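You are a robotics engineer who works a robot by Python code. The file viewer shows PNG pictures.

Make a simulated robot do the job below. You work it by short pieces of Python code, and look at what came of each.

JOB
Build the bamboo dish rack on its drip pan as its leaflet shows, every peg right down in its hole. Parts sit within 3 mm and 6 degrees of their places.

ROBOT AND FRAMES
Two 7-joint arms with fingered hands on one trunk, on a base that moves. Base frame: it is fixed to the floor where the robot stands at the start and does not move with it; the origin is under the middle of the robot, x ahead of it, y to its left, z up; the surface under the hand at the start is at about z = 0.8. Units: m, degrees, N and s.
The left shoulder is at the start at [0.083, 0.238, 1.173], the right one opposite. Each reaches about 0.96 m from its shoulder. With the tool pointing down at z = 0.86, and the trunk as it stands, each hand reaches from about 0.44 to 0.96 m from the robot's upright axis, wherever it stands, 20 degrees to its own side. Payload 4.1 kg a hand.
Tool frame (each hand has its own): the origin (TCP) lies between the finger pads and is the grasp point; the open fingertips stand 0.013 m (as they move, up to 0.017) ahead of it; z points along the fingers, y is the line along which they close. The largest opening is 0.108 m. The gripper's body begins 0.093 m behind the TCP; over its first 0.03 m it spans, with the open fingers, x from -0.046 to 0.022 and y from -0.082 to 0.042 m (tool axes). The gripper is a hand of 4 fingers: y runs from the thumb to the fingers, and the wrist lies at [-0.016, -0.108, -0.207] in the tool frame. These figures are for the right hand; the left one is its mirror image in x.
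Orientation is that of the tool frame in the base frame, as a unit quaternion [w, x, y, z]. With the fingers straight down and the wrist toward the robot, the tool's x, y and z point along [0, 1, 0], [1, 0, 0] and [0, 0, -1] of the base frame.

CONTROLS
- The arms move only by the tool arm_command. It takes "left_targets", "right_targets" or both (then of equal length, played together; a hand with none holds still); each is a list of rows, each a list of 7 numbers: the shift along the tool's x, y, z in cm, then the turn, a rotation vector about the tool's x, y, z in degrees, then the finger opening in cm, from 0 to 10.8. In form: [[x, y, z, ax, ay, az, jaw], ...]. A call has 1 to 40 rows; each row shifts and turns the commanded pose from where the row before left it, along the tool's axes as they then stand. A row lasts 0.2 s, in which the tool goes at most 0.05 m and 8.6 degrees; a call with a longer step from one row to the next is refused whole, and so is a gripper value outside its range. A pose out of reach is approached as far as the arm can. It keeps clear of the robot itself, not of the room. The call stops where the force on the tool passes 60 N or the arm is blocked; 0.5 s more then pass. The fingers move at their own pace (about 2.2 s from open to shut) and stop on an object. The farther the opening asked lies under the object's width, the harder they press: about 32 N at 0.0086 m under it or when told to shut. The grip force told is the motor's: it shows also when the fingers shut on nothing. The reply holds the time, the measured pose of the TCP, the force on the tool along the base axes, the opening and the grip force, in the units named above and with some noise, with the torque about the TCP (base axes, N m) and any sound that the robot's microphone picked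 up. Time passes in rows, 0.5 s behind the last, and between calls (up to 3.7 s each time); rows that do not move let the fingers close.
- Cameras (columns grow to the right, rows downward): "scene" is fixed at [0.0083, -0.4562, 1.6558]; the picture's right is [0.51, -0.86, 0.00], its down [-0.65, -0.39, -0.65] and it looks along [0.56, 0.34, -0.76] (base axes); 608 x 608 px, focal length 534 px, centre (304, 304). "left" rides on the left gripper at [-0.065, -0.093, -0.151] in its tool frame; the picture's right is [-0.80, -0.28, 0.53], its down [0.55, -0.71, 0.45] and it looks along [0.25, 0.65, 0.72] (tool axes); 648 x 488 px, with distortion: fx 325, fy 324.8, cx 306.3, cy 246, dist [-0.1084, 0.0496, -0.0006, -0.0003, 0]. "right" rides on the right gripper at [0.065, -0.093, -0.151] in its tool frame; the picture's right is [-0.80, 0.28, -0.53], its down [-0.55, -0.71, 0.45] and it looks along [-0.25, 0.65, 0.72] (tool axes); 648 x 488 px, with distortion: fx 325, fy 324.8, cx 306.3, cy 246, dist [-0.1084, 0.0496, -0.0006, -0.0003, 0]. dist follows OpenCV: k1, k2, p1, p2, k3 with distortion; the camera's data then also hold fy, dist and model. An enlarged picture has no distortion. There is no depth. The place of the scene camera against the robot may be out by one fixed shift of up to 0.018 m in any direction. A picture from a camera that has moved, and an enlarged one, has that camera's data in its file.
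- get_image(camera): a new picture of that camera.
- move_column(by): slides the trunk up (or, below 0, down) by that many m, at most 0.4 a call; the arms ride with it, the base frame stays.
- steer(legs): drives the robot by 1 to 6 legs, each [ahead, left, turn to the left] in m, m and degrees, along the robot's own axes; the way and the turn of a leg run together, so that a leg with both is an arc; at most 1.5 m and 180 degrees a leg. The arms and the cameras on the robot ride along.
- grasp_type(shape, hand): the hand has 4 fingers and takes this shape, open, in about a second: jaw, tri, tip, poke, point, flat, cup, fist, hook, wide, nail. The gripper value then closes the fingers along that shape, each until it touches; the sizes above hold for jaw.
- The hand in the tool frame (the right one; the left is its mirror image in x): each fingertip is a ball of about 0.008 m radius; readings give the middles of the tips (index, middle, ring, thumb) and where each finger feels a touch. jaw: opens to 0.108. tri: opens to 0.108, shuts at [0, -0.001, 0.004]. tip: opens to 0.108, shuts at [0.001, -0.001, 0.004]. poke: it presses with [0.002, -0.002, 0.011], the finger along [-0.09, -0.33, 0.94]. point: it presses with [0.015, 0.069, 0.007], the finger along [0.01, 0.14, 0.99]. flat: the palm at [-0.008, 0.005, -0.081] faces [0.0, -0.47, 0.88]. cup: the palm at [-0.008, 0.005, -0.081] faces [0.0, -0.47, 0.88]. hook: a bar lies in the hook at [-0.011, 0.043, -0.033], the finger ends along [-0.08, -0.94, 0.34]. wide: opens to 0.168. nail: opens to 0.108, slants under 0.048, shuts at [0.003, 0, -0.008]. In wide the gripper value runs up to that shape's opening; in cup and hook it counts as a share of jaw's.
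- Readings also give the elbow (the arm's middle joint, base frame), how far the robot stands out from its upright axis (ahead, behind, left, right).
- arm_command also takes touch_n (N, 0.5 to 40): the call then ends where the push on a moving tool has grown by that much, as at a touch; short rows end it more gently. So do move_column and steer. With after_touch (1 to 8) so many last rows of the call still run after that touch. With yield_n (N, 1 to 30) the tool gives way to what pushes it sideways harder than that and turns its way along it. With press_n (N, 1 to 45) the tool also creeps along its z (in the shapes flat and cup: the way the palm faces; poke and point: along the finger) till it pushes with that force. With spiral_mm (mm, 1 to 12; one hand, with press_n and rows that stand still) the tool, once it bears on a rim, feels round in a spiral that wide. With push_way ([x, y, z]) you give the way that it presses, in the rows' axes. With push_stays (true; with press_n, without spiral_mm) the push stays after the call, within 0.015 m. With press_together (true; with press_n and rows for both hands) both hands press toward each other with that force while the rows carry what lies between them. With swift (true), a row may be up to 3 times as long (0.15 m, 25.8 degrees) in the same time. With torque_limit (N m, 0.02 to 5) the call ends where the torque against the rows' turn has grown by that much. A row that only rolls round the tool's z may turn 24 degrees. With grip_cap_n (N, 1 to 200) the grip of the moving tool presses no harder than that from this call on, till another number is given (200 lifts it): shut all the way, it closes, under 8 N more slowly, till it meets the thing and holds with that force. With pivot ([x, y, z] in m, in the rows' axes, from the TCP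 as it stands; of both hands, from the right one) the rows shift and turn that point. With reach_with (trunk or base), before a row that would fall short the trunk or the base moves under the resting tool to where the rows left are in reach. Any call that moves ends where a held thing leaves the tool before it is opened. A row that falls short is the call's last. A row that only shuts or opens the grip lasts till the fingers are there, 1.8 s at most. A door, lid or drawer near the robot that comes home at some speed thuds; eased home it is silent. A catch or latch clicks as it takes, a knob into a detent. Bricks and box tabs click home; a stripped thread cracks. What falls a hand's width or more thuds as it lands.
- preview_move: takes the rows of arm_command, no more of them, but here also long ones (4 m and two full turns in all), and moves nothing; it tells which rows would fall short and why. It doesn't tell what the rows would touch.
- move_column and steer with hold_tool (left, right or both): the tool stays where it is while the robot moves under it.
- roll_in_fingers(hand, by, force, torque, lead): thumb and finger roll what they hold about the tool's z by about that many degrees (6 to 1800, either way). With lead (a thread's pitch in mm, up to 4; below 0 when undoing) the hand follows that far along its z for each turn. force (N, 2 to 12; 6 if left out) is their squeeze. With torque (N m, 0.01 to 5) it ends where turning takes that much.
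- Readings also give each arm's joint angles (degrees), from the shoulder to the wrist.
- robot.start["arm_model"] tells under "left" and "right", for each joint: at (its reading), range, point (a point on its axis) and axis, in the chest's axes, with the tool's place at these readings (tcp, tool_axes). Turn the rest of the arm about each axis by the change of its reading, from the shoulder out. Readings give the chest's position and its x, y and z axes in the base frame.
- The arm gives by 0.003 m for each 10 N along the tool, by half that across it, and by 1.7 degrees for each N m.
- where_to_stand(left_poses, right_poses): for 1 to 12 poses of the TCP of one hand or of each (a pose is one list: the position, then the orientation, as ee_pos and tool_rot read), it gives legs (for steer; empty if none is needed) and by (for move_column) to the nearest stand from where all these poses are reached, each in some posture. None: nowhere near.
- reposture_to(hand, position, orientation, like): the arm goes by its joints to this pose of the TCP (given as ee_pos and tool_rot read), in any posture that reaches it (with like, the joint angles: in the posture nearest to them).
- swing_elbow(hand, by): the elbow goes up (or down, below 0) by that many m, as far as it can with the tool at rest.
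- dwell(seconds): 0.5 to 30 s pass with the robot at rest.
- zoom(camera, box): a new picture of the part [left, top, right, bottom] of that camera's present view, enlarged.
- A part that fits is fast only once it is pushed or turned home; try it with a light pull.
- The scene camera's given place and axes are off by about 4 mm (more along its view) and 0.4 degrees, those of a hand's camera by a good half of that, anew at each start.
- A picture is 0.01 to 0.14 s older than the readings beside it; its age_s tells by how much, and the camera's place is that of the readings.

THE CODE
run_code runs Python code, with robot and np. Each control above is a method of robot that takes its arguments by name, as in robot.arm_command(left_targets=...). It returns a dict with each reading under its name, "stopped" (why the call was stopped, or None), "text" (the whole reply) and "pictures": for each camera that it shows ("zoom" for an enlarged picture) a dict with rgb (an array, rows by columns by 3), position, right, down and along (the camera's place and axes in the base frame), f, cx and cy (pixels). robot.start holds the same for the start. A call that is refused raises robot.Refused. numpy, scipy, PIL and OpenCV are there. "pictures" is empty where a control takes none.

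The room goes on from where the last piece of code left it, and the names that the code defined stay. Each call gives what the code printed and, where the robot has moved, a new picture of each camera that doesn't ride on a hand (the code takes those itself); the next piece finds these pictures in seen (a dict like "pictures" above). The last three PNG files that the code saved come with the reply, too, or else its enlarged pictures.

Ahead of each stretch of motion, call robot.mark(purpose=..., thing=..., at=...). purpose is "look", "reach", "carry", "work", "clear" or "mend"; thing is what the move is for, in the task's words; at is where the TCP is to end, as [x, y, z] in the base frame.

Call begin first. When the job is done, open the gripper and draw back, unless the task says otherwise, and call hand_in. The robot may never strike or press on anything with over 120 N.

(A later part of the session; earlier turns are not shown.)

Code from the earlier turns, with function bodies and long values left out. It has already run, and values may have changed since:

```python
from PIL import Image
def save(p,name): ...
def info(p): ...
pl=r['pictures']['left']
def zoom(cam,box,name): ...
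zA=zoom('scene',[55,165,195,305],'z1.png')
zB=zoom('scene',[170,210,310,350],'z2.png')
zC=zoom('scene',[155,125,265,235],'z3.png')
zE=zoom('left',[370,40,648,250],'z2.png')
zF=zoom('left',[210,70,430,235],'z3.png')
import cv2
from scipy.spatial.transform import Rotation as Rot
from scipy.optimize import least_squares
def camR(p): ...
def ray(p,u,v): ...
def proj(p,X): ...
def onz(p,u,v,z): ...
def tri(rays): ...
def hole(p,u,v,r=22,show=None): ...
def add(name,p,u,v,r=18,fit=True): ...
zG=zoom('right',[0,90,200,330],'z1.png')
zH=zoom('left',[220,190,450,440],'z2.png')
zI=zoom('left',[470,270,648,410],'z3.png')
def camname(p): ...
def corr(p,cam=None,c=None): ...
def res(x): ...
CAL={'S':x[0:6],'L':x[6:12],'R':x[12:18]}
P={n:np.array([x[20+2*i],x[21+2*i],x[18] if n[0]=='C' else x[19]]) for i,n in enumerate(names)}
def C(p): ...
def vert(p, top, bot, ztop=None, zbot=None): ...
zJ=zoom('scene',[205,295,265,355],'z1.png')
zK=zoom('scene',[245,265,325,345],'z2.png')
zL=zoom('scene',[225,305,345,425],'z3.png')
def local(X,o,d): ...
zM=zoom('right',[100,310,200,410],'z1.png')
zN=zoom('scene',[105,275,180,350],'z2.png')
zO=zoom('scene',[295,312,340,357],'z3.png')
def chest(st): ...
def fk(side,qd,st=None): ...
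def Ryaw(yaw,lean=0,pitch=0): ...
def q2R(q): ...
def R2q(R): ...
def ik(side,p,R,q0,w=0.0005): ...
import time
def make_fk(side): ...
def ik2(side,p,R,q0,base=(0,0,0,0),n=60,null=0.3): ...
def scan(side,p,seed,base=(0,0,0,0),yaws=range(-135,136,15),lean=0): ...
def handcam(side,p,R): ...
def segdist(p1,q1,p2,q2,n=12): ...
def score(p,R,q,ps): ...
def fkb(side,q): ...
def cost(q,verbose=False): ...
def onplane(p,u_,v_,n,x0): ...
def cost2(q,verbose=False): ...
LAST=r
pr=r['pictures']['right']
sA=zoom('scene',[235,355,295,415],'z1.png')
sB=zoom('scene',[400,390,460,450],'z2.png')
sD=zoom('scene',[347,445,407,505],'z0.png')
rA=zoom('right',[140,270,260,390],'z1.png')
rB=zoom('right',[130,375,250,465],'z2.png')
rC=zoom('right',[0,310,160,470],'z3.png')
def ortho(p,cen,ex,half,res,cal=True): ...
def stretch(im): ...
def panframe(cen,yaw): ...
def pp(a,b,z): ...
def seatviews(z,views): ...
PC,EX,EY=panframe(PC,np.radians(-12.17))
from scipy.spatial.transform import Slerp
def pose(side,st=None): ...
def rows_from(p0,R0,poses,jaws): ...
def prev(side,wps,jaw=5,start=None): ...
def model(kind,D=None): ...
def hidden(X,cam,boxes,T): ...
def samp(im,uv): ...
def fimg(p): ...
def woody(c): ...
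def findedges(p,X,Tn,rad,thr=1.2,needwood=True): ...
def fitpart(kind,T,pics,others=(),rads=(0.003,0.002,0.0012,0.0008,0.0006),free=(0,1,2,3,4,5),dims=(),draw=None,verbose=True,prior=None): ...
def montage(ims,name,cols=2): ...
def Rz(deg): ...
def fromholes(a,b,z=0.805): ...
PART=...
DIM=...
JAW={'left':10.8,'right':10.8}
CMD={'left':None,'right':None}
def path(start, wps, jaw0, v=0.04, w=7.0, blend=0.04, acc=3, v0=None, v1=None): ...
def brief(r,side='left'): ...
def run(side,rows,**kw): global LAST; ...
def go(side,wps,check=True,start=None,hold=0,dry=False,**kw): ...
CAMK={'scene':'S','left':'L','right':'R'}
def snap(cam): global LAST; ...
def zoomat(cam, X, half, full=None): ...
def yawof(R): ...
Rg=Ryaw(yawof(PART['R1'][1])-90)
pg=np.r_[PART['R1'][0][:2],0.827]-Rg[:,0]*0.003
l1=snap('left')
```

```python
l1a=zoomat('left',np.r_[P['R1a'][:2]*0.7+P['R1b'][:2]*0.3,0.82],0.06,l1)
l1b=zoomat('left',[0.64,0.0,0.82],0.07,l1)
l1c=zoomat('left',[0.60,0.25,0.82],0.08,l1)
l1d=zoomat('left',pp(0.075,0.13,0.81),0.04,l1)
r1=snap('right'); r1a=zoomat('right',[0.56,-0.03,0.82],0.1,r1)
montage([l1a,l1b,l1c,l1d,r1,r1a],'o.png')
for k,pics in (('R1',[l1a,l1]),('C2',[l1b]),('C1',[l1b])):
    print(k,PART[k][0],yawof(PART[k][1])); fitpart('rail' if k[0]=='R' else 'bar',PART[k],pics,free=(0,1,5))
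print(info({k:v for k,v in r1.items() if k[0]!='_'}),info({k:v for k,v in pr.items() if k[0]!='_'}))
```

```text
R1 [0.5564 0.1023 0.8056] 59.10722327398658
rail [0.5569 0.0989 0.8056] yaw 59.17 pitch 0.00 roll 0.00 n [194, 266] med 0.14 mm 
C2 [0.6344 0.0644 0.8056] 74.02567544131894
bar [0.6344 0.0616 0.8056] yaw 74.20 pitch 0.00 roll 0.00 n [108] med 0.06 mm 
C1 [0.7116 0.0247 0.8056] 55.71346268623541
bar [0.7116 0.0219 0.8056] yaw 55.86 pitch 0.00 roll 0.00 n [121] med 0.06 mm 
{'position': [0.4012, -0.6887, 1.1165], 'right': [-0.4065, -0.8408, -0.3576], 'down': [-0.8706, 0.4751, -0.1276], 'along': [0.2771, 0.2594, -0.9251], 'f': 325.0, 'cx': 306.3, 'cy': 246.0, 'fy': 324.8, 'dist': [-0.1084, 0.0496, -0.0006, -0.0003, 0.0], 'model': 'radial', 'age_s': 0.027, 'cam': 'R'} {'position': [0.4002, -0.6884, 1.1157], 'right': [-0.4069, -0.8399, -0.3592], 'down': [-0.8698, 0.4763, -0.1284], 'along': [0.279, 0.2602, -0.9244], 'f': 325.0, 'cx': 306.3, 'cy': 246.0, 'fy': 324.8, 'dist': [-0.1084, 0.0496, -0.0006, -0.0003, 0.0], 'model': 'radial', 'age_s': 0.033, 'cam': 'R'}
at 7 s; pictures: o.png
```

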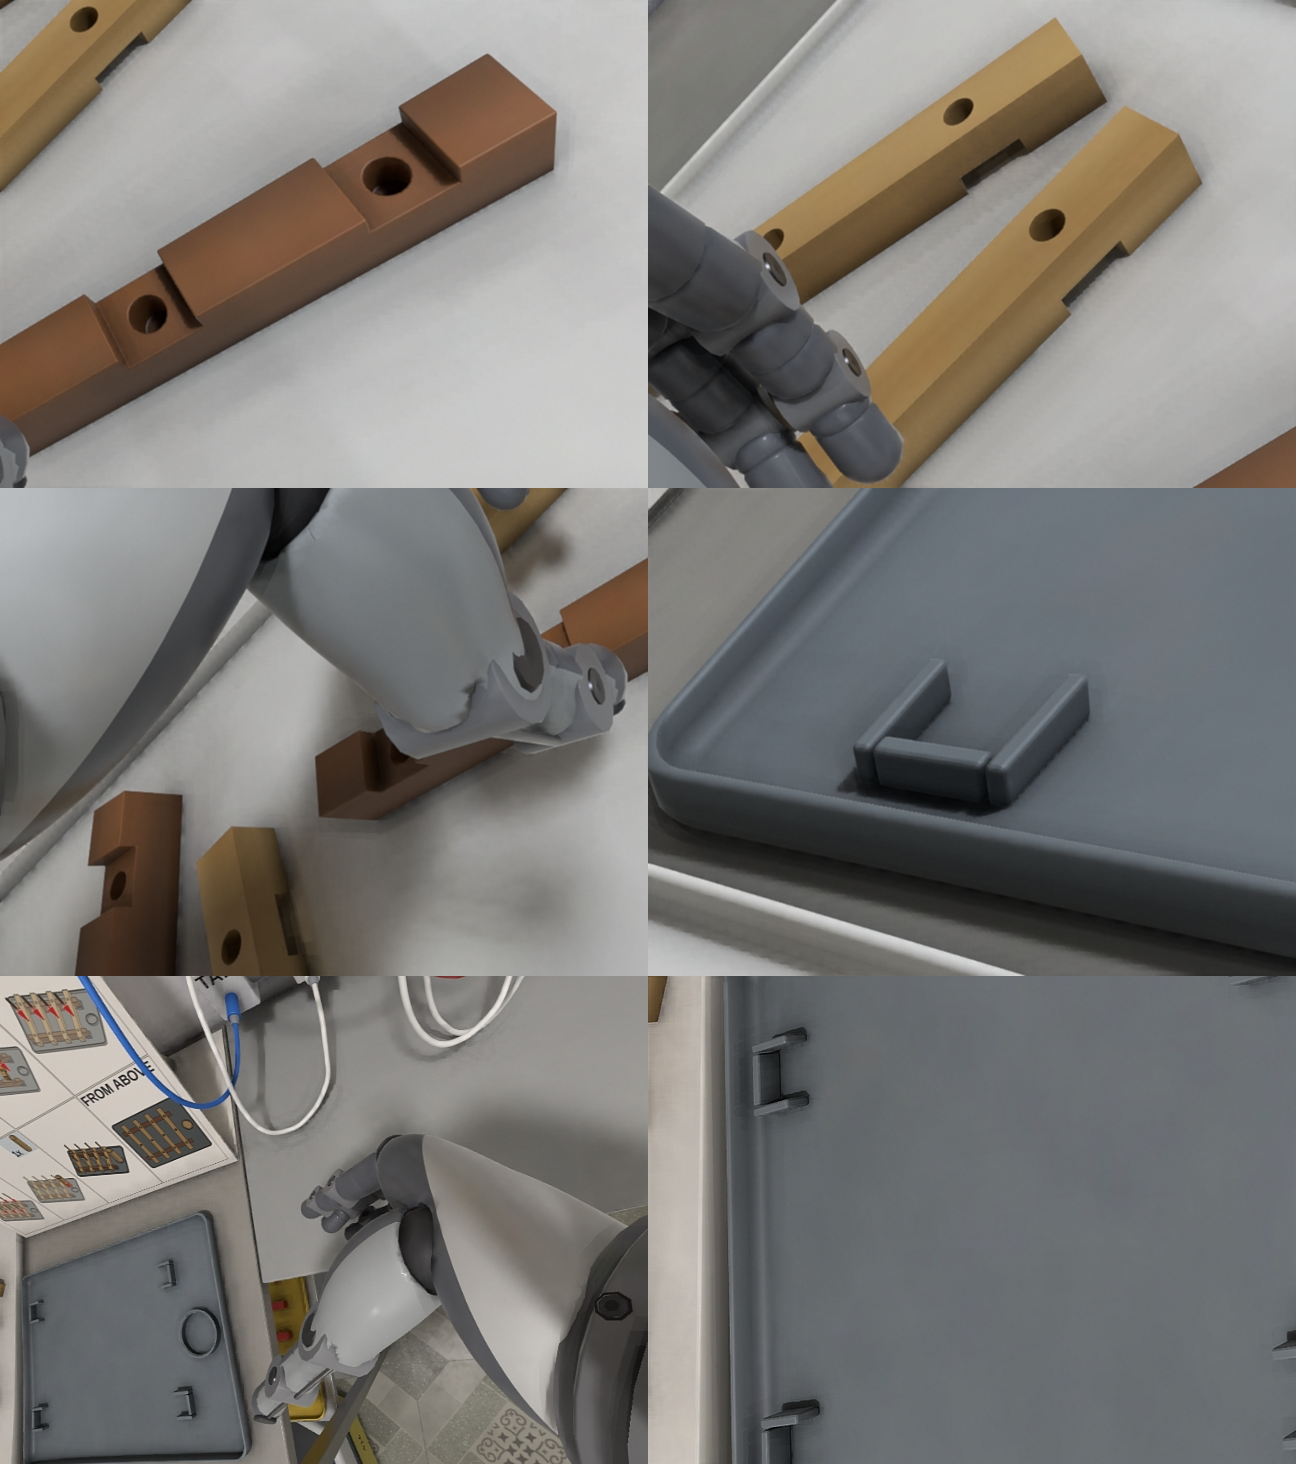

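```python
DIM={'rail':dict(L=0.280,W=0.022,H=0.0291,nd=0.008,nw=0.023,pitch=0.070,hd=0.0106),
     'bar':dict(L=0.230,W=0.022,H=0.0218,nd=0.008,nw=0.023,pitch=0.075,hd=0.0106)}
kindof=lambda k:'rail' if k[0]=='R' else 'bar'
OBS=[]   # (group, cam, camdict, partkey, local pts, e, n, sc)
def strip(p): return {k:v for k,v in p.items() if k not in('rgb','_f')}
def collect(group,key,T0,pics,others=(),free=(0,1,2,3,4,5),rads=(0.004,0.002,0.001,0.0007)):
    kind=kindof(key); T=fitpart(kind,T0,pics,others,rads=rads,free=(0,1,5),verbose=False); T=fitpart(kind,T,pics,others,rads=(0.001,0.0007),free=free,verbose=False)
    pts,tan,boxes,_=model(kind); X=T[0]+pts@T[1].T; tot=0
    for pic in pics:
        q=C(pic); vis=~hidden(X,q['position'],boxes,T)
        for k2,T2 in others: vis&=~hidden(X,q['position'],model(k2)[2],T2)
        idx=np.where(vis)[0]; e,n,ok,sc,b=findedges(pic,X[idx],tan[idx]@T[1].T,0.0006)
        rr=np.abs(np.sum((np.atleast_2d(proj(q,X[idx]))-e)*n,1)/sc); ok&=rr<0.0004
        if ok.sum()>5: OBS.append((group,pic['cam'],strip(pic),key,pts[idx[ok]],e[ok],n[ok],sc[ok])); tot+=ok.sum()
    return T,tot
for g,key,pics in [('S','R1',[zB,zJ]),('S','C1',[zB,zK]),('S','C2',[zB,zK]),('S','R2',[zA]),('S','C3',[zA]),('S','C4',[zA]),
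   ('L0','R1',[zE,zH]),('L0','C1',[zE]),('L0','C2',[zE]),('L0','C3',[zH]),('L0','R2',[zH]),('R0','C1',[zG]),('R0','C2',[zG]),
   ('L1','R1',[l1a,l1c]),('L1','C1',[l1b]),('L1','C2',[l1b]),('L1','C3',[l1c]),('L1','R2',[l1c])]:
    T,n=collect(g,key,PART[key],pics); print(g,key,n,end='; ')
PTS=[]  # (group, cam, camdict, point name, uv)
def addpt(g,p,name,uv): PTS.append((g,p['cam'],strip(p),name,np.array(uv,float)))
# tops of the seats' side walls at their free ends, from the rectified pictures (old calibration)
def fromortho(p,a,b,px,py,PC0=np.array([0.4778,-0.2645,0])):
    _,ex,ey=panframe(PC0,np.radians(-12)); X=PC0+(a+(px-150)/7500)*ex+(b-np.sign(b)*0.008+(150-py)/7500)*ey+[0,0,0.814]; return proj(C(p),X)
for g,p,nm,a,b,cs in [('S',sA,'NL',-0.075,0.14,[(40,93),(240,93)]),('S',zO,'FL',0.075,0.14,[(38,95),(237,95)]),('S',sD,'NR',-0.075,-0.14,[(34,238),(234,238)]),('S',sB,'FR',0.075,-0.14,[(30,241),(231,241)]),
   ('R1',rC,'NL',-0.075,0.14,[(48,70),(251,70)]),('R0',zM,'FL',0.075,0.14,[(33,93),(235,93)]),('R1',rB,'NR',-0.075,-0.14,[(37,238),(240,239)]),('R1',rA,'FR',0.075,-0.14,[(39,243),(242,244)])]:
    for i,c in enumerate(cs): addpt(g,p,nm+str(i),fromortho(p,a,b,*c))
addpt('L1',l1d,'FL0',(353,272)); addpt('L1',l1d,'FL1',(217,254))
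PTX={nm:pp(a+s*0.0133,b,0.814) for nm,a,b,s in [('NL0',-.075,.1417,-1),('NL1',-.075,.1417,1),('FL0',.075,.1417,-1),('FL1',.075,.1417,1),('NR0',-.075,-.1417,-1),('NR1',-.075,-.1417,1),('FR0',.075,-.1417,-1),('FR1',.075,-.1417,1)]}
GRP={}
def bundle(sg=0.4,sa=0.06,apply=True):
    groups=sorted({o[0] for o in OBS+PTS}-{'S'}); keys=sorted({o[3] for o in OBS}); pn=sorted({o[3] for o in PTS})
    ng=len(groups); nk=len(keys); U=np.r_[[1e-3]*3,[np.radians(0.1)]*3]
    def unpack(x):
        cal={k:x[6*i:6*i+6]*U for i,k in enumerate('SLR')}; gp={g:x[18+6*i:24+6*i]*U for i,g in enumerate(groups)}; gp['S']=np.zeros(6)
        o=18+6*ng; sc,dz,dzp=x[o:o+3]; o+=3
        T={k:(np.r_[BP[k][0][:2]+x[o+3*i:o+3*i+2]*1e-3,BP[k][0][2]+(dz if len(k)==2 else dzp)*1e-3],Rz(x[o+3*i+2]*0.1)@BP[k][1]) for i,k in enumerate(keys)}; o+=3*nk
        X={k:np.r_[PTX[k][:2]+x[o+2*i:o+2*i+2]*1e-3,PTX[k][2]+x[-1]*1e-3] for i,k in enumerate(pn)}
        return cal,gp,1+sc*1e-3,T,X
    def f(x):
        cal,gp,s,T,X=unpack(x); r=[]
        for g,cam,p,k,pts,e,n,sc in OBS:
            q=corr(p,cam,cal[cam]+gp[g]); r.append(np.sum((proj(q,T[k][0]+s*pts@T[k][1].T)-e)*n,1)/sc*1e3/0.25)
        for g,cam,p,k,uv in PTS:
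            r.append((proj(corr(p,cam,cal[cam]+gp[g]),X[k])-uv)/0.8)
        r+=[x[0:3]/12,x[3:6]/3,x[6:9]/1.7,x[9:12]/1.7,x[12:15]/1.7,x[15:18]/1.7,x[18:18+6*ng]/np.tile([sg]*3+[sa*10]*3,ng),x[18+6*ng:19+6*ng]/3,x[20+6*ng:21+6*ng]/20]
        return np.concatenate(r)
    x0=np.zeros(18+6*ng+3+3*nk+2*len(pn)+1); x0[:18]=np.concatenate([CAL[k]/U for k in 'SLR'])
    s=least_squares(f,x0,max_nfev=12); cal,gp,sc,T,X=unpack(s.x)
    cov=np.linalg.inv(s.jac.T@s.jac); sd=np.sqrt(np.diag(cov))
    for i,k in enumerate('SLR'): print(k,(cal[k][:3]*1e3).round(2),np.degrees(cal[k][3:]).round(3),'+-',sd[6*i:6*i+3].round(2))
    for g in groups: print(' ',g,(gp[g][:3]*1e3).round(2),np.degrees(gp[g][3:]).round(3))
    print('scale',sc,'rms',np.sqrt(np.mean(s.fun**2)),'cost',s.cost)
    for k in T: print(k,T[k][0],round(yawof(T[k][1]),2))
    for k in X: print(k,X[k])
    return cal,gp,sc,T,X
BP=dict(PART); res_=bundle()
```

```text
S R1 482; S C1 337; S C2 357; S R2 363; S C3 243; S C4 206; L0 R1 451; L0 C1 226; L0 C2 234; L0 C3 229; L0 R2 147; R0 C1 235; R0 C2 143; L1 R1 276; L1 C1 121; L1 C2 109; L1 C3 68; L1 R2 87; S [6.02 5.69 2.48] [-0.307  0.104 -0.267] +- [0.95 0.71 1.61]
L [-0.44  1.04 -3.61] [ 0.058  0.106 -0.002] +- [0.83 0.69 0.93]
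R [ 2.35 -0.34 -0.16] [-0.226  0.167 -0.264] +- [0.78 0.91 0.94]
  L0 [ 0.3  -0.28  0.41] [ 0.034  0.048 -0.049]
  L1 [-0.32  0.34 -0.61] [-0.027 -0.035  0.049]
  R0 [ 0.02  0.21 -0.2 ] [-0.07  -0.021 -0.041]
  R1 [ 0.11 -0.23  0.19] [0.041 0.041 0.008]
scale 0.99943515672411 rms 0.5235855340480859 cost 602.2895597873295
C1 [0.7111 0.0222 0.8049] 55.79
C2 [0.6336 0.0621 0.8049] 74.08
C3 [0.5536 0.3046 0.8049] -14.69
C4 [0.6383 0.46   0.8049] -5.92
R1 [0.5553 0.1003 0.8049] 59.15
R2 [0.6106 0.3777 0.8049] -29.78
FL0 [ 0.564  -0.144   0.8141]
FL1 [ 0.5904 -0.1494  0.8141]
FR0 [ 0.5043 -0.4222  0.8141]
FR1 [ 0.5306 -0.4278  0.8141]
NL0 [ 0.4173 -0.1125  0.8141]
NL1 [ 0.4435 -0.1181  0.8141]
NR0 [ 0.3576 -0.3907  0.8141]
NR1 [ 0.3839 -0.3962  0.8141]
at 7 s; pictures: none, as the robot has not moved
```

```python
def applycal(res_):
    global CAL,PC,EX,EY,PANYAW,ZW
    cal,gp,sc,T,X=res_; CAL=dict(cal); PART.update(T); BP.update(T); PTX.update(X)
    A=np.array([X[k] for k in ('NL0','NL1','FL0','FL1','NR0','NR1','FR0','FR1')]); c=A.mean(0); d=A[:4].mean(0)-A[4:].mean(0)
    PANYAW=np.degrees(np.arctan2(d[1],d[0]))-90; ZW=c[2]; PC,EX,EY=panframe([c[0],c[1],0],np.radians(PANYAW)); print('pan',PC,PANYAW,ZW,np.linalg.norm(d))
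applycal(res_)
Rg=Ryaw(yawof(PART['R1'][1])-90); pg=np.r_[PART['R1'][0][:2],0.827]-Rg[:,0]*0.003
print(LAST['left_fingertips'])
robot.mark(purpose='reach',thing='first rail',at=pg.tolist())
r=go('left',[(pg+[0,0,0.025],Rg,4.8),(pg,Rg,4.2)],v=0.02,acc=2)
print(r['left_fingertips'])
r=run('left',[[0,0,0,0,0,0,0]],grip_cap_n=20)
print(r['text'])
l2=snap('left'); save(l2,'l1.png')
```

```text
pan [ 0.4739 -0.2701  0.    ] -12.120460732291733 0.8140517897855261 0.28452327727977567
[[-0.0077, 0.0333, 0.0039], [0.0098, 0.0325, 0.0036], [0.0273, 0.0352, -0.0002], [0.0034, -0.0338, 0.0016]]
t 8.0 stop None pos [0.5539 0.0988 0.8279] yaw -30.77 z [ 0.  0. -1.] F [-0.7, 0.4, -0.5] T [0.0, 0.01, -0.01] w 0.0416 grip 0.0 q [41.8, 46.7, -43.2, 112.5, -133.8, 70.5, -149.7]
    left joints allow a turn about the tool's z of: [20.0, -60.0]
   rows 5 err mm [0.11 1.08 0.9 ] deg [0.   0.   0.08]
[[-0.0082, 0.0289, 0.0037], [0.0099, 0.0287, 0.0039], [0.0266, 0.0295, -0.0004], [0.002, -0.0276, 0.0037]]
t 10.3 stop None pos [0.5538 0.099  0.828 ] yaw -30.77 z [ 0.  0. -1.] F [0.1, 0.2, 0.2] T [0.0, -0.02, -0.01] w 0.0 grip 19.8 q [41.8, 46.7, -43.2, 112.5, -133.8, 70.5, -149.7]
    left_mean force: [0.11, 0.12, 0.07]
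    right_mean force: [0.04, -0.15, -0.02]
    left joints allow a turn about the tool's z of: [20.0, -60.0]
time: 10.3
left_ee_pos: [0.5538, 0.099, 0.828]
left_tool_rot: [0.0, 0.869, 0.494, 0.0]
left_contact_force: [0.1, 0.2, 0.2]
left_mean force: [0.11, 0.12, 0.07]
left_wrist_torque: [0.0, -0.02, -0.01]
left_gripper_width: 0.0
left_finger_force: 19.8
left_shape: jaw
left_fingertips: [[-0.0086, 0.0052, 0.004], [0.0096, 0.0032, 0.0035], [0.0269, 0.0049, 0.0005], [-0.0008, -0.0059, 0.0029]]
left_joint angles: [41.8, 46.7, -43.2, 112.5, -133.8, 70.5, -149.7]
left_elbow: [0.3288, 0.4715, 0.9959]
right_ee_pos: [0.419, -0.6203, 0.9402]
right_tool_rot: [-0.447, 0.817, 0.313, 0.187]
right_contact_force: [0.5, -0.8, 0.5]
right_mean force: [0.04, -0.15, -0.02]
right_wrist_torque: [0.01, 0.03, -0.03]
right_gripper_width: 0.1078
right_finger_force: 0.1
right_shape: jaw
right_fingertips: [[0.0086, 0.0616, 0.004], [-0.0094, 0.0621, 0.0041], [-0.0282, 0.0619, 0.0005], [-0.0074, -0.0615, 0.0021]]
right_joint angles: [-7.5, 62.4, 36.3, 70.6, -88.6, 96.4, -149.2]
right_elbow: [0.0568, -0.5845, 1.0088]
left joints allow a turn about the tool's z of: [20.0, -60.0]
trunk travel left (down, up): [-0.675, 0.265]
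robot x, y, heading: [0.0018, 0.0013, -0.1]
stands out: [0.612, 0.289, 0.549, 0.862]
chest position: [0.0032, -0.0023, 1.1694]
chest axes: [[1.0, 0.0, -0.0028], [0.0, 1.0, 0.0016], [0.0028, -0.0016, 1.0]]
at 10 s; pictures: scene, l1.png
```

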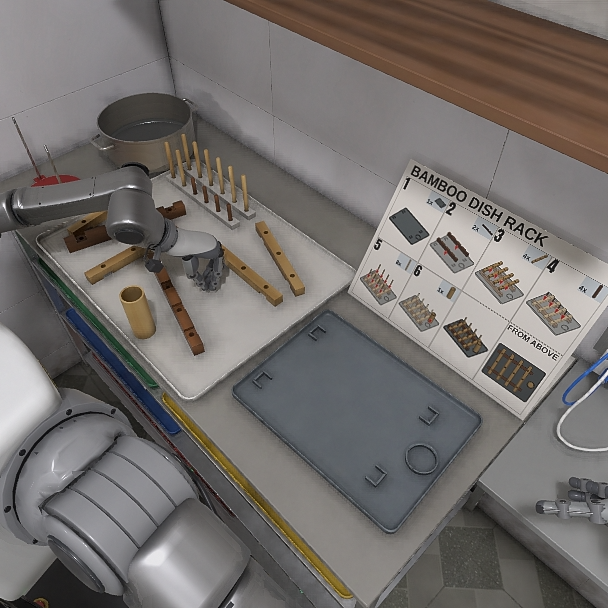

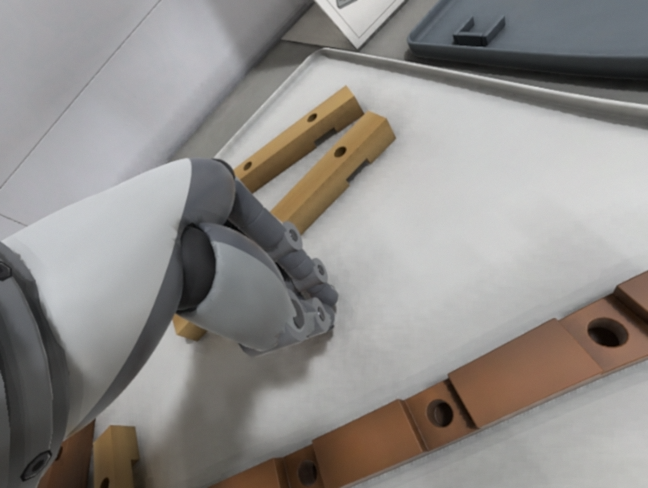

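```python
S0=C(robot.start['pictures']['scene'])
a=onz(S0,197,343,0.834); b=onz(C(l2),440,412,0.826); c=onz(C(l2),607,331,0.826); d=onz(C(l2),306,471,0.826); print(a,b,c,d)
dirv=(c-d)/np.linalg.norm(c-d); cen=(b+d)/2
T0=(np.r_[cen[:2],0.8049],Rz(np.degrees(np.arctan2(-dirv[1],-dirv[0]))))
s1=zoomat('scene',T0[0]+[0,0,0.02],0.15)
T=fitpart('rail',T0,[s1,l2],draw='o.png'); PART['R1']=T
s2=zoomat('scene',[0.67,0.04,0.82],0.14); s3=zoomat('scene',[0.6,0.38,0.82],0.16)
for k,pics in (('C1',[s2,l2]),('C2',[s2,l2]),('C3',[s3]),('C4',[s3]),('R2',[s3])):
    print(k,PART[k][0],round(yawof(PART[k][1]),2)); fitpart(kindof(k),PART[k],pics,free=(0,1,5))
# cup
q=C(zN); rim=[(117,180),(317,130),(235,82),(195,230)]
print('cup base',onz(q,323,450,0.805), 'rim',tri([ray(q,216,156),ray(C(zI),545,212)]))
```

```text
[0.4203 0.0174 0.834 ] [0.4692 0.1047 0.826 ] [0.4333 0.0445 0.826 ] [0.5059 0.1653 0.826 ]
rail [0.4891 0.134  0.8051] yaw 58.59 pitch 0.10 roll -3.34 n [223, 168] med 0.21 mm 
C1 [0.7111 0.0222 0.8049] 55.79
bar [0.7112 0.0223 0.8049] yaw 55.77 pitch 0.00 roll 0.00 n [241, 137] med 0.10 mm 
C2 [0.6336 0.0621 0.8049] 74.08
bar [0.6337 0.0622 0.8049] yaw 74.06 pitch 0.00 roll 0.00 n [187, 125] med 0.08 mm 
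C3 [0.5536 0.3046 0.8049] -14.69
bar [0.5536 0.3044 0.8049] yaw -14.67 pitch 0.00 roll 0.00 n [156] med 0.04 mm 
C4 [0.6383 0.46   0.8049] -5.92
bar [0.6384 0.4598 0.8049] yaw -5.96 pitch 0.00 roll 0.00 n [91] med 0.05 mm 
R2 [0.6106 0.3777 0.8049] -29.78
rail [0.6106 0.3776 0.8049] yaw -29.80 pitch 0.00 roll 0.00 n [226] med 0.14 mm 
cup base [0.4053 0.1426 0.805 ] rim (array([0.4041, 0.1424, 0.9145]), [0.0008613554417707328, 0.0008613554417707321])
at 10 s; pictures: o.png
```

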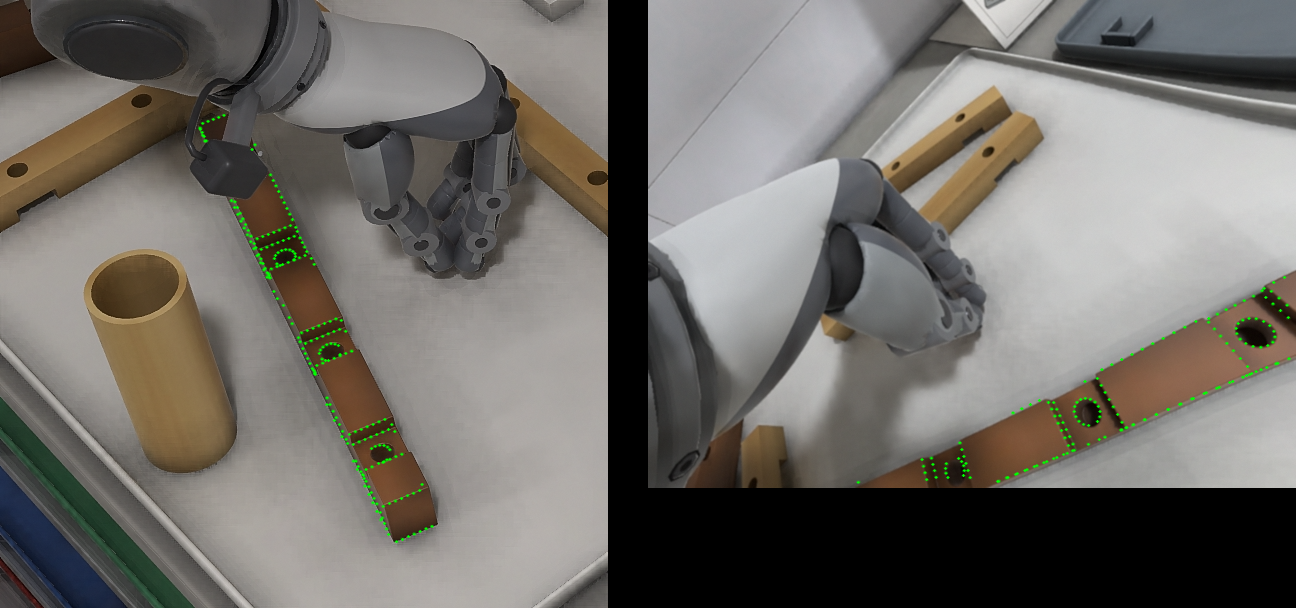

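```python
T=fitpart('rail',T0,[s1,l2],free=(0,1,5),draw='o2.png'); PART['R1']=T
CUP=np.array([0.4047,0.1425,0.805])
q=C(s1); pT,RT=pose('left')
for nm,c,xx in [('thumb IP',(421,245),-0.01),('thumb MP',(386,214),-0.012),('thumb base',(368,138),-0.012),('thumb back',(345,160),0),('index DIP',(483,242),-0.018),('index PIP',(493,203),-0.018),('index MCP',(497,85),-0.02),('index back',(517,110),-0.009)]:
    print(nm,RT.T@(onplane(q,*c,RT[:,0],pT+RT[:,0]*xx)-pT))
yw=yawof(T[1])-90; Rg=Ryaw(yw,-10); print(Rg[:,2],Ryaw(yw)[:,0]); pg=np.r_[T[0][:2],0.8275]-Ryaw(yw)[:,0]*0.002
print('cup in tool',Rg.T@(CUP+[0,0,0.11]-pg))
go('left',[(pT+[0,0,0.04],RT,2.5),(pg+[0,0,0.04],Rg,4.2),(pg,Rg,4.2)],v=0.025,blend=0.025,acc=2,dry=True)
for a in (0.075,-0.075):
    print(prev('left',[(pp(a,0,0.9),Ryaw(-12,-10)),(pp(a,0,0.825),Ryaw(-12,-10))])[:200])
```

```text
rail [0.4878 0.135  0.8049] yaw 58.66 pitch 0.00 roll 0.00 n [192, 157] med 0.23 mm 
thumb IP [-0.01   -0.0145 -0.017 ]
thumb MP [-0.012  -0.0285 -0.048 ]
thumb base [-0.012  -0.0289 -0.0994]
thumb back [ 0.     -0.0394 -0.0792]
index DIP [-0.018   0.0145 -0.0121]
index PIP [-0.018   0.0229 -0.0361]
index MCP [-0.02    0.0337 -0.1121]
index back [-0.009   0.0447 -0.0817]
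[-0.0903 -0.1483 -0.9848] [0.5201 0.8541 0.    ]
cup in tool [-0.0495 -0.0749 -0.0801]
8 every row is in reach
left fingertips at the last pose, as now bent (base frame): [[0.487, 0.123, 0.824], [0.496, 0.139, 0.821], [0.506, 0.153, 0.822], [0.482, 0.135, 0.824]]
every row is in reach
left fingertips at the last pose, as now bent (base frame): [[0.549, -0.297, 0.821], [0.552, -0.278, 0.818], [0.558, -0.261, 0.819], [0.541, -0.287, 0.821]]
every row is in reach
left fingertips at the last pose, as now bent (base frame): [[0.403, -0.264, 0.821], [0.406, -0.246, 0.818], [0.411, -0.229, 0.819], [0.394, -0.254, 0.821]]
at 10 s; pictures: scene, o2.png
```

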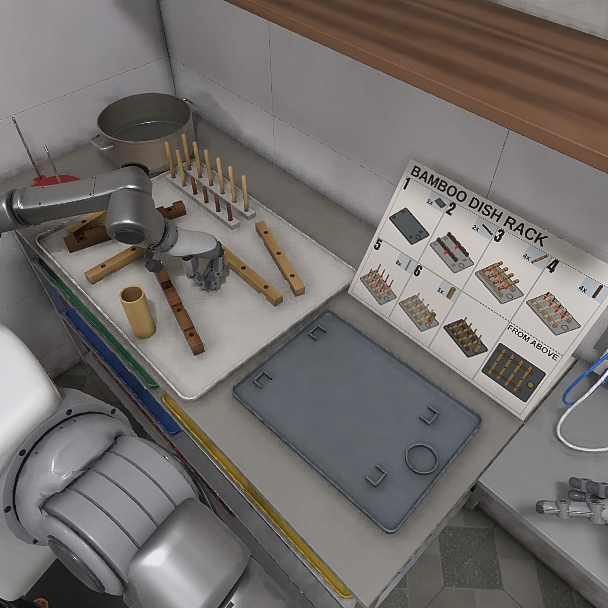

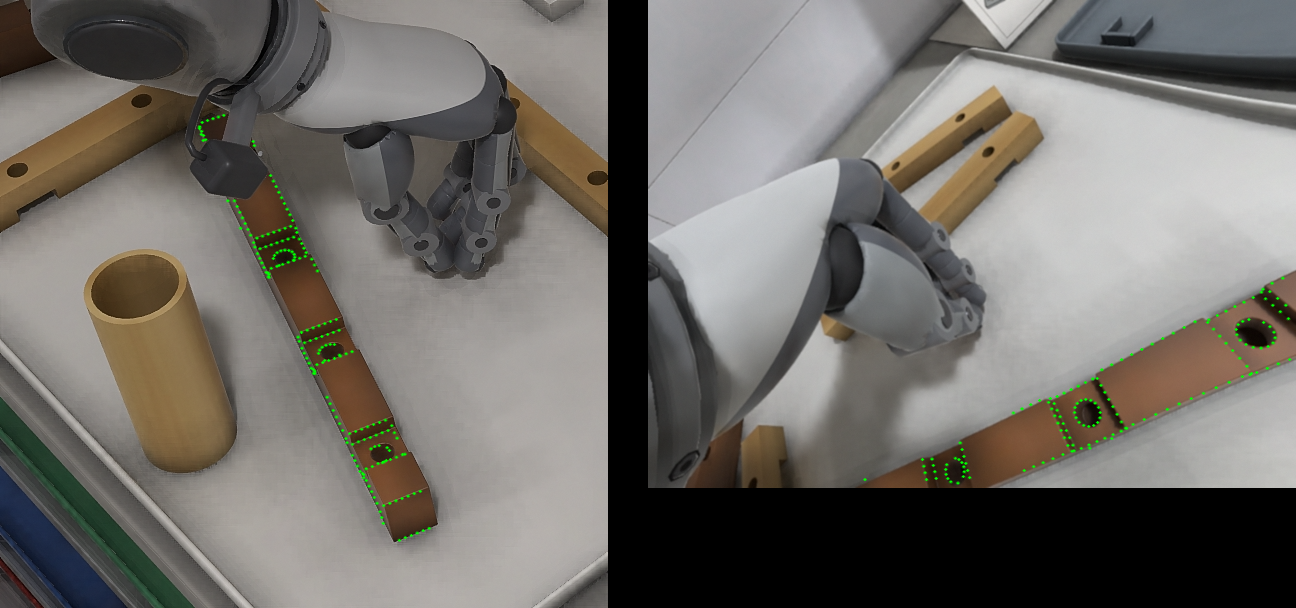

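```python
l2=snap('left'); s1=zoomat('scene',T0[0]+[0,0,0.02],0.15)
Ta=fitpart('rail',T,[s1],free=(0,1,5)); Tb=fitpart('rail',T,[l2],free=(0,1,5)); T=fitpart('rail',Ta,[s1,l2],draw='o2.png')
```

```text
rail [0.4887 0.1345 0.8049] yaw 59.21 pitch 0.00 roll 0.00 n [275] med 0.06 mm 
rail [0.4872 0.1353 0.8049] yaw 59.23 pitch 0.00 roll 0.00 n [181] med 0.09 mm 
rail [0.4887 0.1344 0.8049] yaw 59.20 pitch 0.05 roll -0.04 n [276, 114] med 0.08 mm
at 10 s; pictures: o2.png
```

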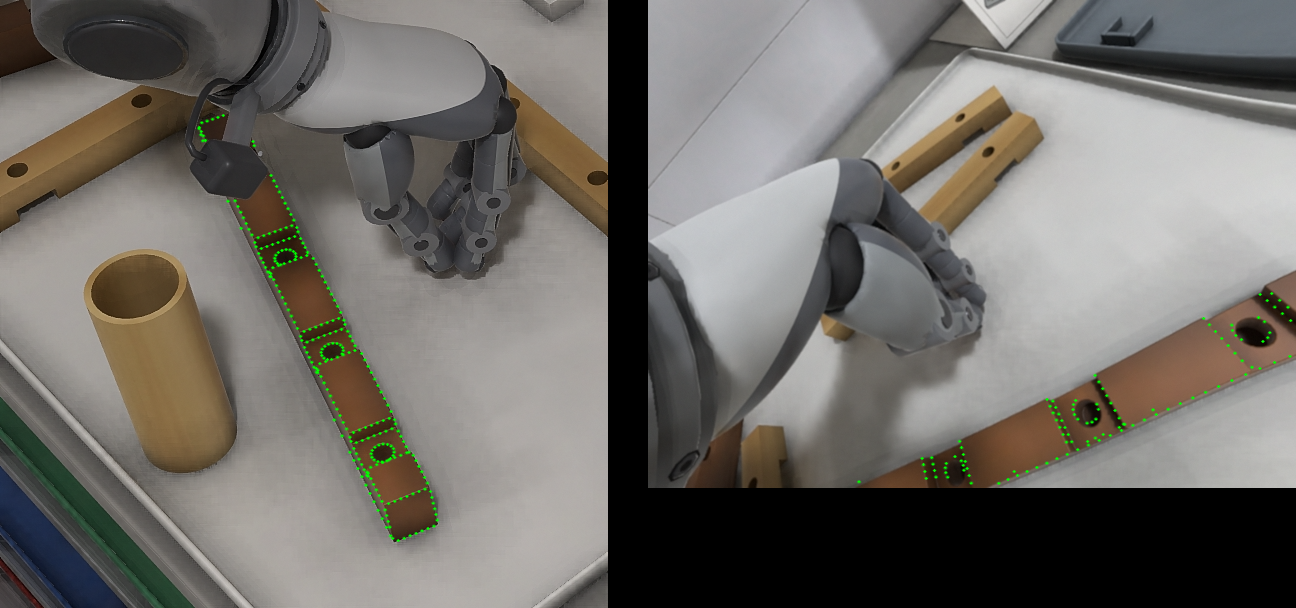

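```python
l2a=zoomat('left',[0.47,0.10,0.826],0.055,l2); l2b=zoomat('left',[0.64,0.0,0.82],0.07,l2)
PART['Rm']=Ta; BP['Rm']=Ta
for g,key,T_,pics in [('S','Rm',Ta,[s1]),('L2','Rm',Tb,[l2,l2a]),('L2','C1',PART['C1'],[l2b]),('L2','C2',PART['C2'],[l2b])]:
    T_,n=collect(g,key,T_,pics); print(g,key,n,end='; ')
res_=bundle()
```

```text
S Rm 250; L2 Rm 316; L2 C1 136; L2 C2 107; S [5.74 5.38 2.49] [-0.309  0.107 -0.259] +- [0.92 0.69 1.53]
L [-1.18  1.07 -2.86] [0.076 0.123 0.008] +- [0.75 0.67 0.87]
R [ 2.04 -0.72 -0.01] [-0.236  0.176 -0.26 ] +- [0.77 0.88 0.91]
  L0 [ 0.37 -0.11  0.16] [ 0.019  0.039 -0.051]
  L1 [-0.11  0.82 -1.06] [-0.044 -0.044  0.045]
  L2 [-0.32 -0.65  0.74] [0.034 0.02  0.007]
  R0 [-0.01  0.09 -0.22] [-0.063 -0.026 -0.038]
  R1 [ 0.12 -0.13  0.21] [0.034 0.048 0.006]
scale 1.0000446109900085 rms 0.5213609709589762 cost 707.9480589813213
C1 [0.7116 0.0228 0.8046] 55.79
C2 [0.6341 0.0628 0.8046] 74.07
C3 [0.5541 0.3054 0.8046] -14.71
C4 [0.6388 0.4609 0.8046] -5.93
R1 [0.5558 0.101  0.8046] 59.15
R2 [0.6111 0.3785 0.8046] -29.79
Rm [0.4891 0.1351 0.8046] 59.2
FL0 [ 0.5644 -0.1435  0.8137]
FL1 [ 0.5908 -0.1489  0.8137]
FR0 [ 0.5046 -0.4218  0.8137]
FR1 [ 0.5309 -0.4274  0.8137]
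NL0 [ 0.4176 -0.112   0.8137]
NL1 [ 0.4438 -0.1176  0.8137]
NR0 [ 0.3578 -0.3903  0.8137]
NR1 [ 0.3841 -0.3959  0.8137]
at 10 s; pictures: 105_zoom.png, 106_zoom.png
```

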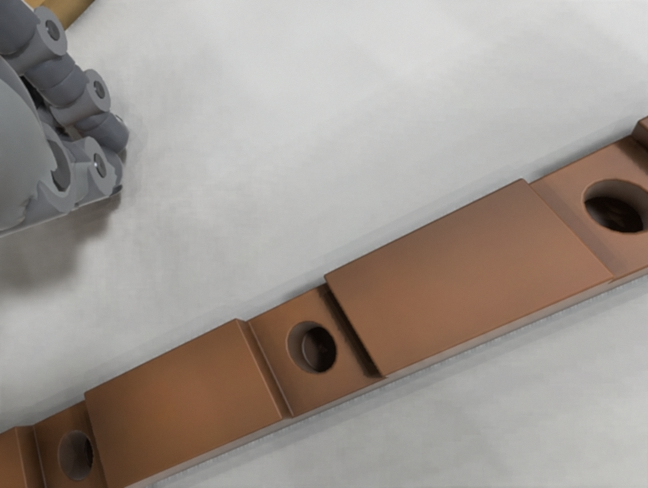

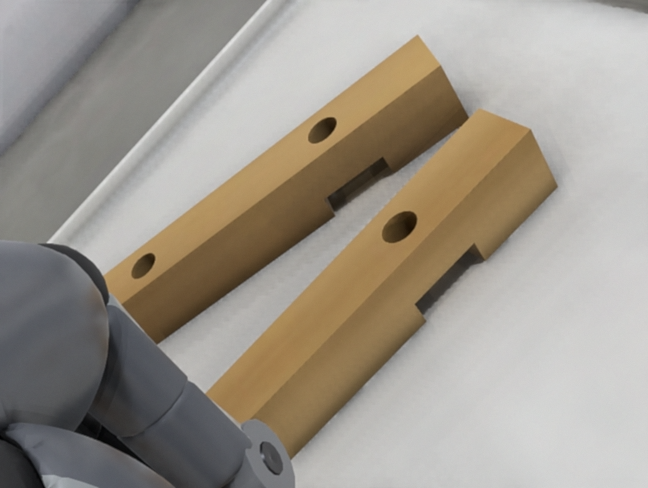

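```python
applycal(res_); T=PART['Rm']; pT,RT=pose('left')
yw=yawof(T[1])-90; Rg=Ryaw(yw,-10); pg=np.r_[T[0][:2],0.8265]-Ryaw(yw)[:,0]*0.002
robot.mark(purpose='mend',thing='first rail',at=pg.tolist())
r=go('left',[(pT+[0,0,0.042],RT,2.2),(pg+[0,0,0.042],Rg,4.2),(pg,Rg,4.2)],v=0.022,blend=0.025,acc=2)
l3=snap('left'); s1=zoomat('scene',T[0]+[0,0,0.03],0.15); montage([l3,s1],'o.png')
Tb=fitpart('rail',T,[l3],free=(0,1,5)); Ta=fitpart('rail',T,[s1],free=(0,1,5)); p,R=pose('left'); print(R.T@(Tb[0]+[0,0,0.0219]-p))
```

```text
pan [ 0.4743 -0.2697  0.    ] -12.1272541551117 0.8137363792980238 0.2846942400587246
t 12.5 stop None pos [0.49   0.133  0.8252] yaw -30.94 z [-0.084 -0.146 -0.986] F [0.3, -0.9, 0.4] T [0.0, -0.02, 0.0] w 0.0398 grip 0.0 q [31.4, 55.9, -38.1, 119.6, -123.8, 62.0, -150.8]
    left joints allow a turn about the tool's z of: [10.0, -330.0]
   rows 9 err mm [ 1.92 -0.41 -1.3 ] deg [ 0.16 -0.29 -0.14]
rail [0.4876 0.1346 0.8046] yaw 59.15 pitch 0.00 roll 0.00 n [271] med 0.21 mm 
rail [0.4891 0.1352 0.8046] yaw 59.19 pitch 0.00 roll 0.00 n [260] med 0.06 mm 
[-0.0001 -0.0029 -0.0013]
at 13 s; pictures: scene, o.png
```

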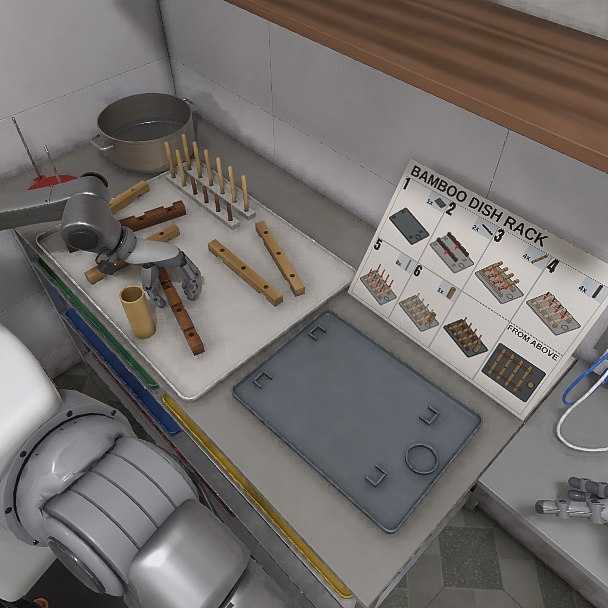

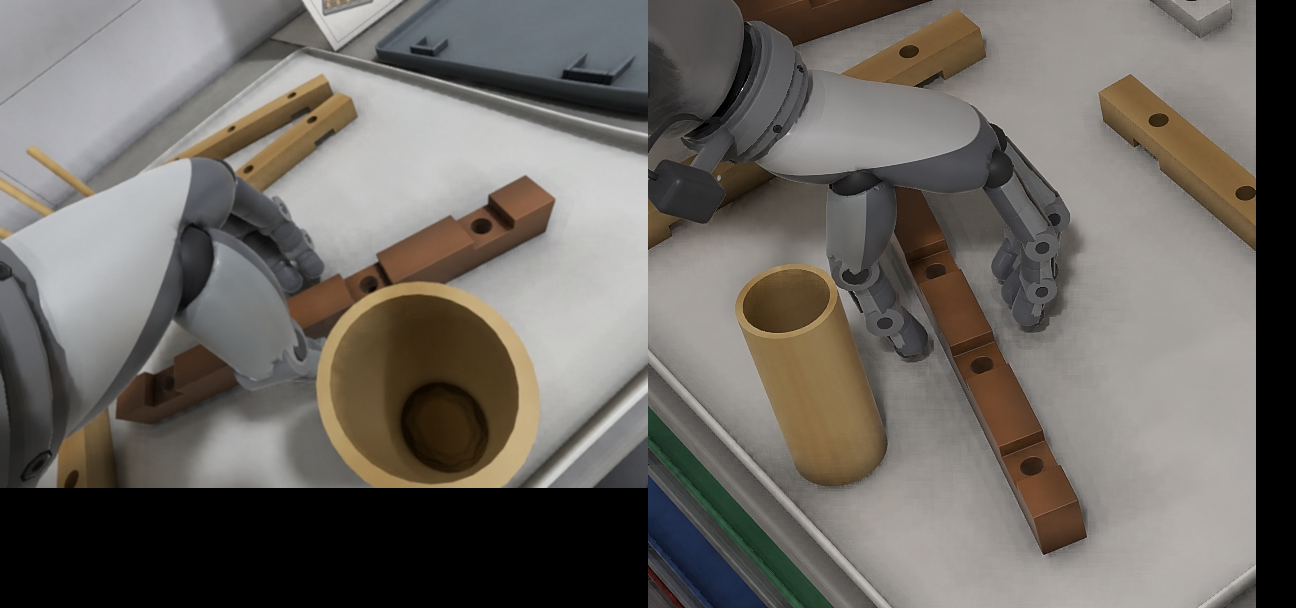

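```python
robot.mark(purpose='reach',thing='first rail',at=pg.tolist())
r=run('left',[[0,-0.2,0,0,0,0,3.0],[0,0,0,0,0,0,0]],grip_cap_n=20)
print(r['left_fingertips'])
l3=snap('left'); s1=zoomat('scene',T[0]+[0,0,0.03],0.15); 
Tb=fitpart('rail',T,[l3]); Ta=fitpart('rail',T,[s1]); montage([l3,s1],'o.png')
```

```text
t 14.2 stop None pos [0.4872 0.1348 0.8261] yaw -31.11 z [-0.087 -0.145 -0.986] F [0.9, -0.3, -1.1] T [-0.02, 0.02, -0.01] w 0.0175 grip 19.8 q [30.5, 55.5, -37.3, 119.9, -124.1, 62.5, -151.3]
    left_touch: [[-0.0079, 0.0105, 0.0042], [0.0091, 0.0096, 0.0043], [0.0277, 0.0083, 0.0013], [0.0008, -0.0111, 0.0026]]
    left joints allow a turn about the tool's z of: [10.0, -330.0]
[[-0.0081, 0.016, 0.0047], [0.0093, 0.0155, 0.0043], [0.0265, 0.0144, 0.0012], [0.0005, -0.0177, 0.0026]]
rail [0.4869 0.1361 0.805 ] yaw 59.83 pitch -0.02 roll 4.23 n [191] med 0.28 mm 
rail [0.4958 0.1385 0.7983] yaw 60.16 pitch -0.54 roll -7.35 n [205] med 0.25 mm
at 14 s; pictures: scene, o.png
```

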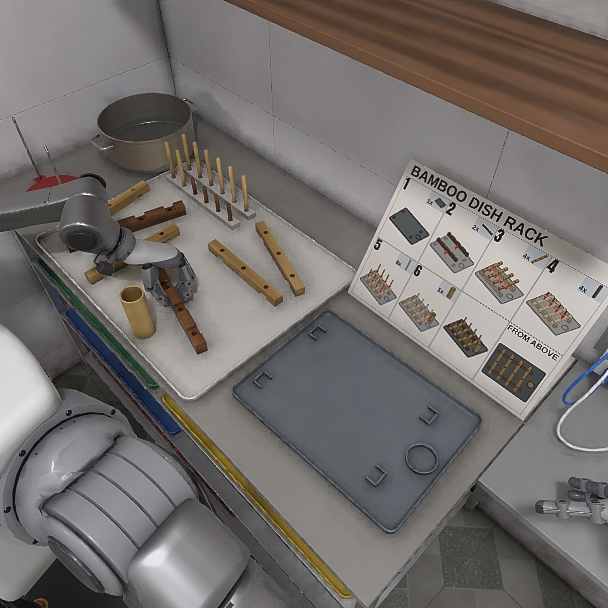

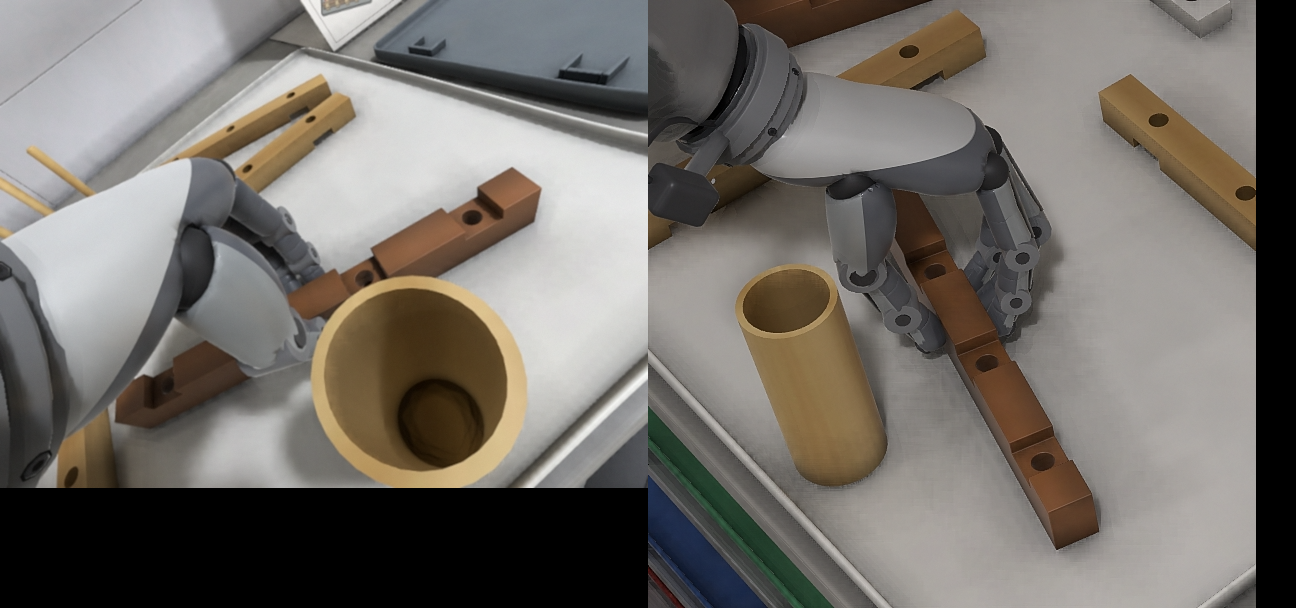

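```python
def quality(kind,T,pics,others=()):
    pts,tan,boxes,_=model(kind); X=T[0]+pts@T[1].T; s=0
    for pic in pics:
        q=C(pic); vis=~hidden(X,q['position'],boxes,T)
        for k2,T2 in others: vis&=~hidden(X,q['position'],model(k2)[2],T2)
        idx=np.where(vis)[0]; e,n,ok,sc,b=findedges(pic,X[idx],tan[idx]@T[1].T,0.0008)
        rr=np.abs(np.sum((np.atleast_2d(proj(q,X[idx]))-e)*n,1)/sc); s+=np.sum(ok*np.minimum(np.sqrt(b/5),2)*np.exp(-0.5*(rr/0.00025)**2))
    return s
def robustfit(kind,T,pics,others=(),sig=(2,2,0.5,0.5,0.5,2),n=14,free=(0,1,2,3,4,5),draw=None,seed=0):
    rng=np.random.default_rng(seed); best=None
    for i in range(n):
        d=rng.normal(size=6)*sig*(i>0); m=np.zeros(6); m[list(free)]=1; d*=m
        B=T if (best is None or i<n*0.6) else best[1]; k=1 if B is T else 0.4
        Ti=(B[0]+d[:3]*1e-3*k,Rot.from_rotvec(np.radians(d[3:])*k).as_matrix()@B[1])
        Ti=fitpart(kind,Ti,pics,others,rads=(0.003,0.0018,0.001),free=free,verbose=False); s=quality(kind,Ti,pics,others)
        if best is None or s>best[0]: best=(s,Ti)
    print('score',round(best[0])); return fitpart(kind,best[1],pics,others,rads=(0.001,0.0007,0.0006),free=free,draw=draw)
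t=time.time()
Ta=robustfit('rail',(T[0],Rz(3)@T[1]),[s1],free=(0,1,5)); Tb=robustfit('rail',Ta,[l3],free=(0,1,5)); Tc=fitpart('rail',Tb,[l3],rads=(0.001,0.0007),draw='o.png'); print(time.time()-t)
def inhand(T,side='left',st=None):
    p,R=pose(side,st); return R.T@(T[0]-p),R.T@T[1]
def toolfor(Tgoal,G):
    R=Tgoal[1]@G[1].T; return Tgoal[0]-R@G[0],R
G=inhand(Tc); print(G)
```

```text
score 368
rail [0.4903 0.1345 0.8046] yaw 61.45 pitch 0.00 roll 0.00 n [263] med 0.12 mm 
score 287
rail [0.4906 0.134  0.8046] yaw 61.38 pitch 0.00 roll 0.00 n [281] med 0.21 mm 
rail [0.4903 0.1341 0.8046] yaw 61.40 pitch -0.11 roll 1.08 n [281] med 0.17 mm 
3.5397346019744873
(array([0.0047, 0.003 , 0.021 ]), array([[ 0.9843, -0.0464, -0.1705],
       [-0.0438, -0.9989,  0.0192],
       [-0.1712, -0.0115, -0.9852]]))
at 14 s; pictures: o.png
```

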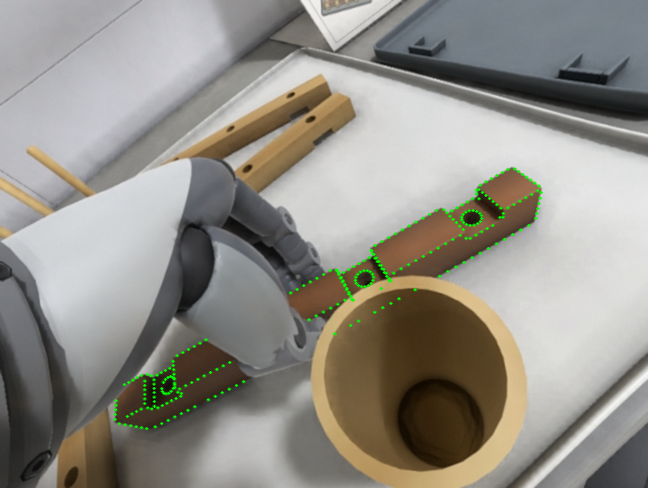

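```python
def railgoal(a,z): return pp(a,0,z),Rz(PANYAW+90)
pH,RH=toolfor(railgoal(0.075,0.822),G); pT,RT=pose('left')
robot.mark(purpose='carry',thing='first rail',at=toolfor(railgoal(0.075,0.804),G)[0].tolist())
r=go('left',[(pT+[0.008,-0.005,0.065],RT,0),(pH+[0,0,0.045],RH,0),(pH,RH,0)],v=0.035,blend=0.05)
def predicted(G,side='left'):
    p,R=pose(side); return p+R@G[0],R@G[1]
Tp=predicted(G)
l4=snap('left'); r4=snap('right')
sl=zoomat('scene',pp(0.075,0.12,0.82),0.04); sr=zoomat('scene',pp(0.075,-0.12,0.82),0.04); rr=zoomat('right',pp(0.075,-0.12,0.82),0.04,r4); lr=zoomat('left',pp(0.075,-0.12,0.82),0.04,l4)
montage([l4,r4,sl,sr,rr,lr],'o.png')
```

```text
t 18.3 stop None pos [ 0.5454 -0.2845  0.8439] yaw -14.60 z [-0.029 -0.171 -0.985] F [0.5, -0.2, -1.0] T [0.0, -0.03, 0.0] w 0.0169 grip 20.0 q [76.7, 1.4, -68.8, 75.4, -142.6, 72.9, -101.3]
    left_touch: [[-0.0084, 0.011, 0.0032], [0.0097, 0.0097, 0.0042], [0.0269, 0.0092, -0.0002], [0.0008, -0.0109, 0.0028]]
    left joints allow a turn about the tool's z of: [50.0, -60.0]
   rows 18 err mm [1.33 1.05 0.51] deg [-0.06  0.26  0.04]
at 18 s; pictures: scene, o.png
```

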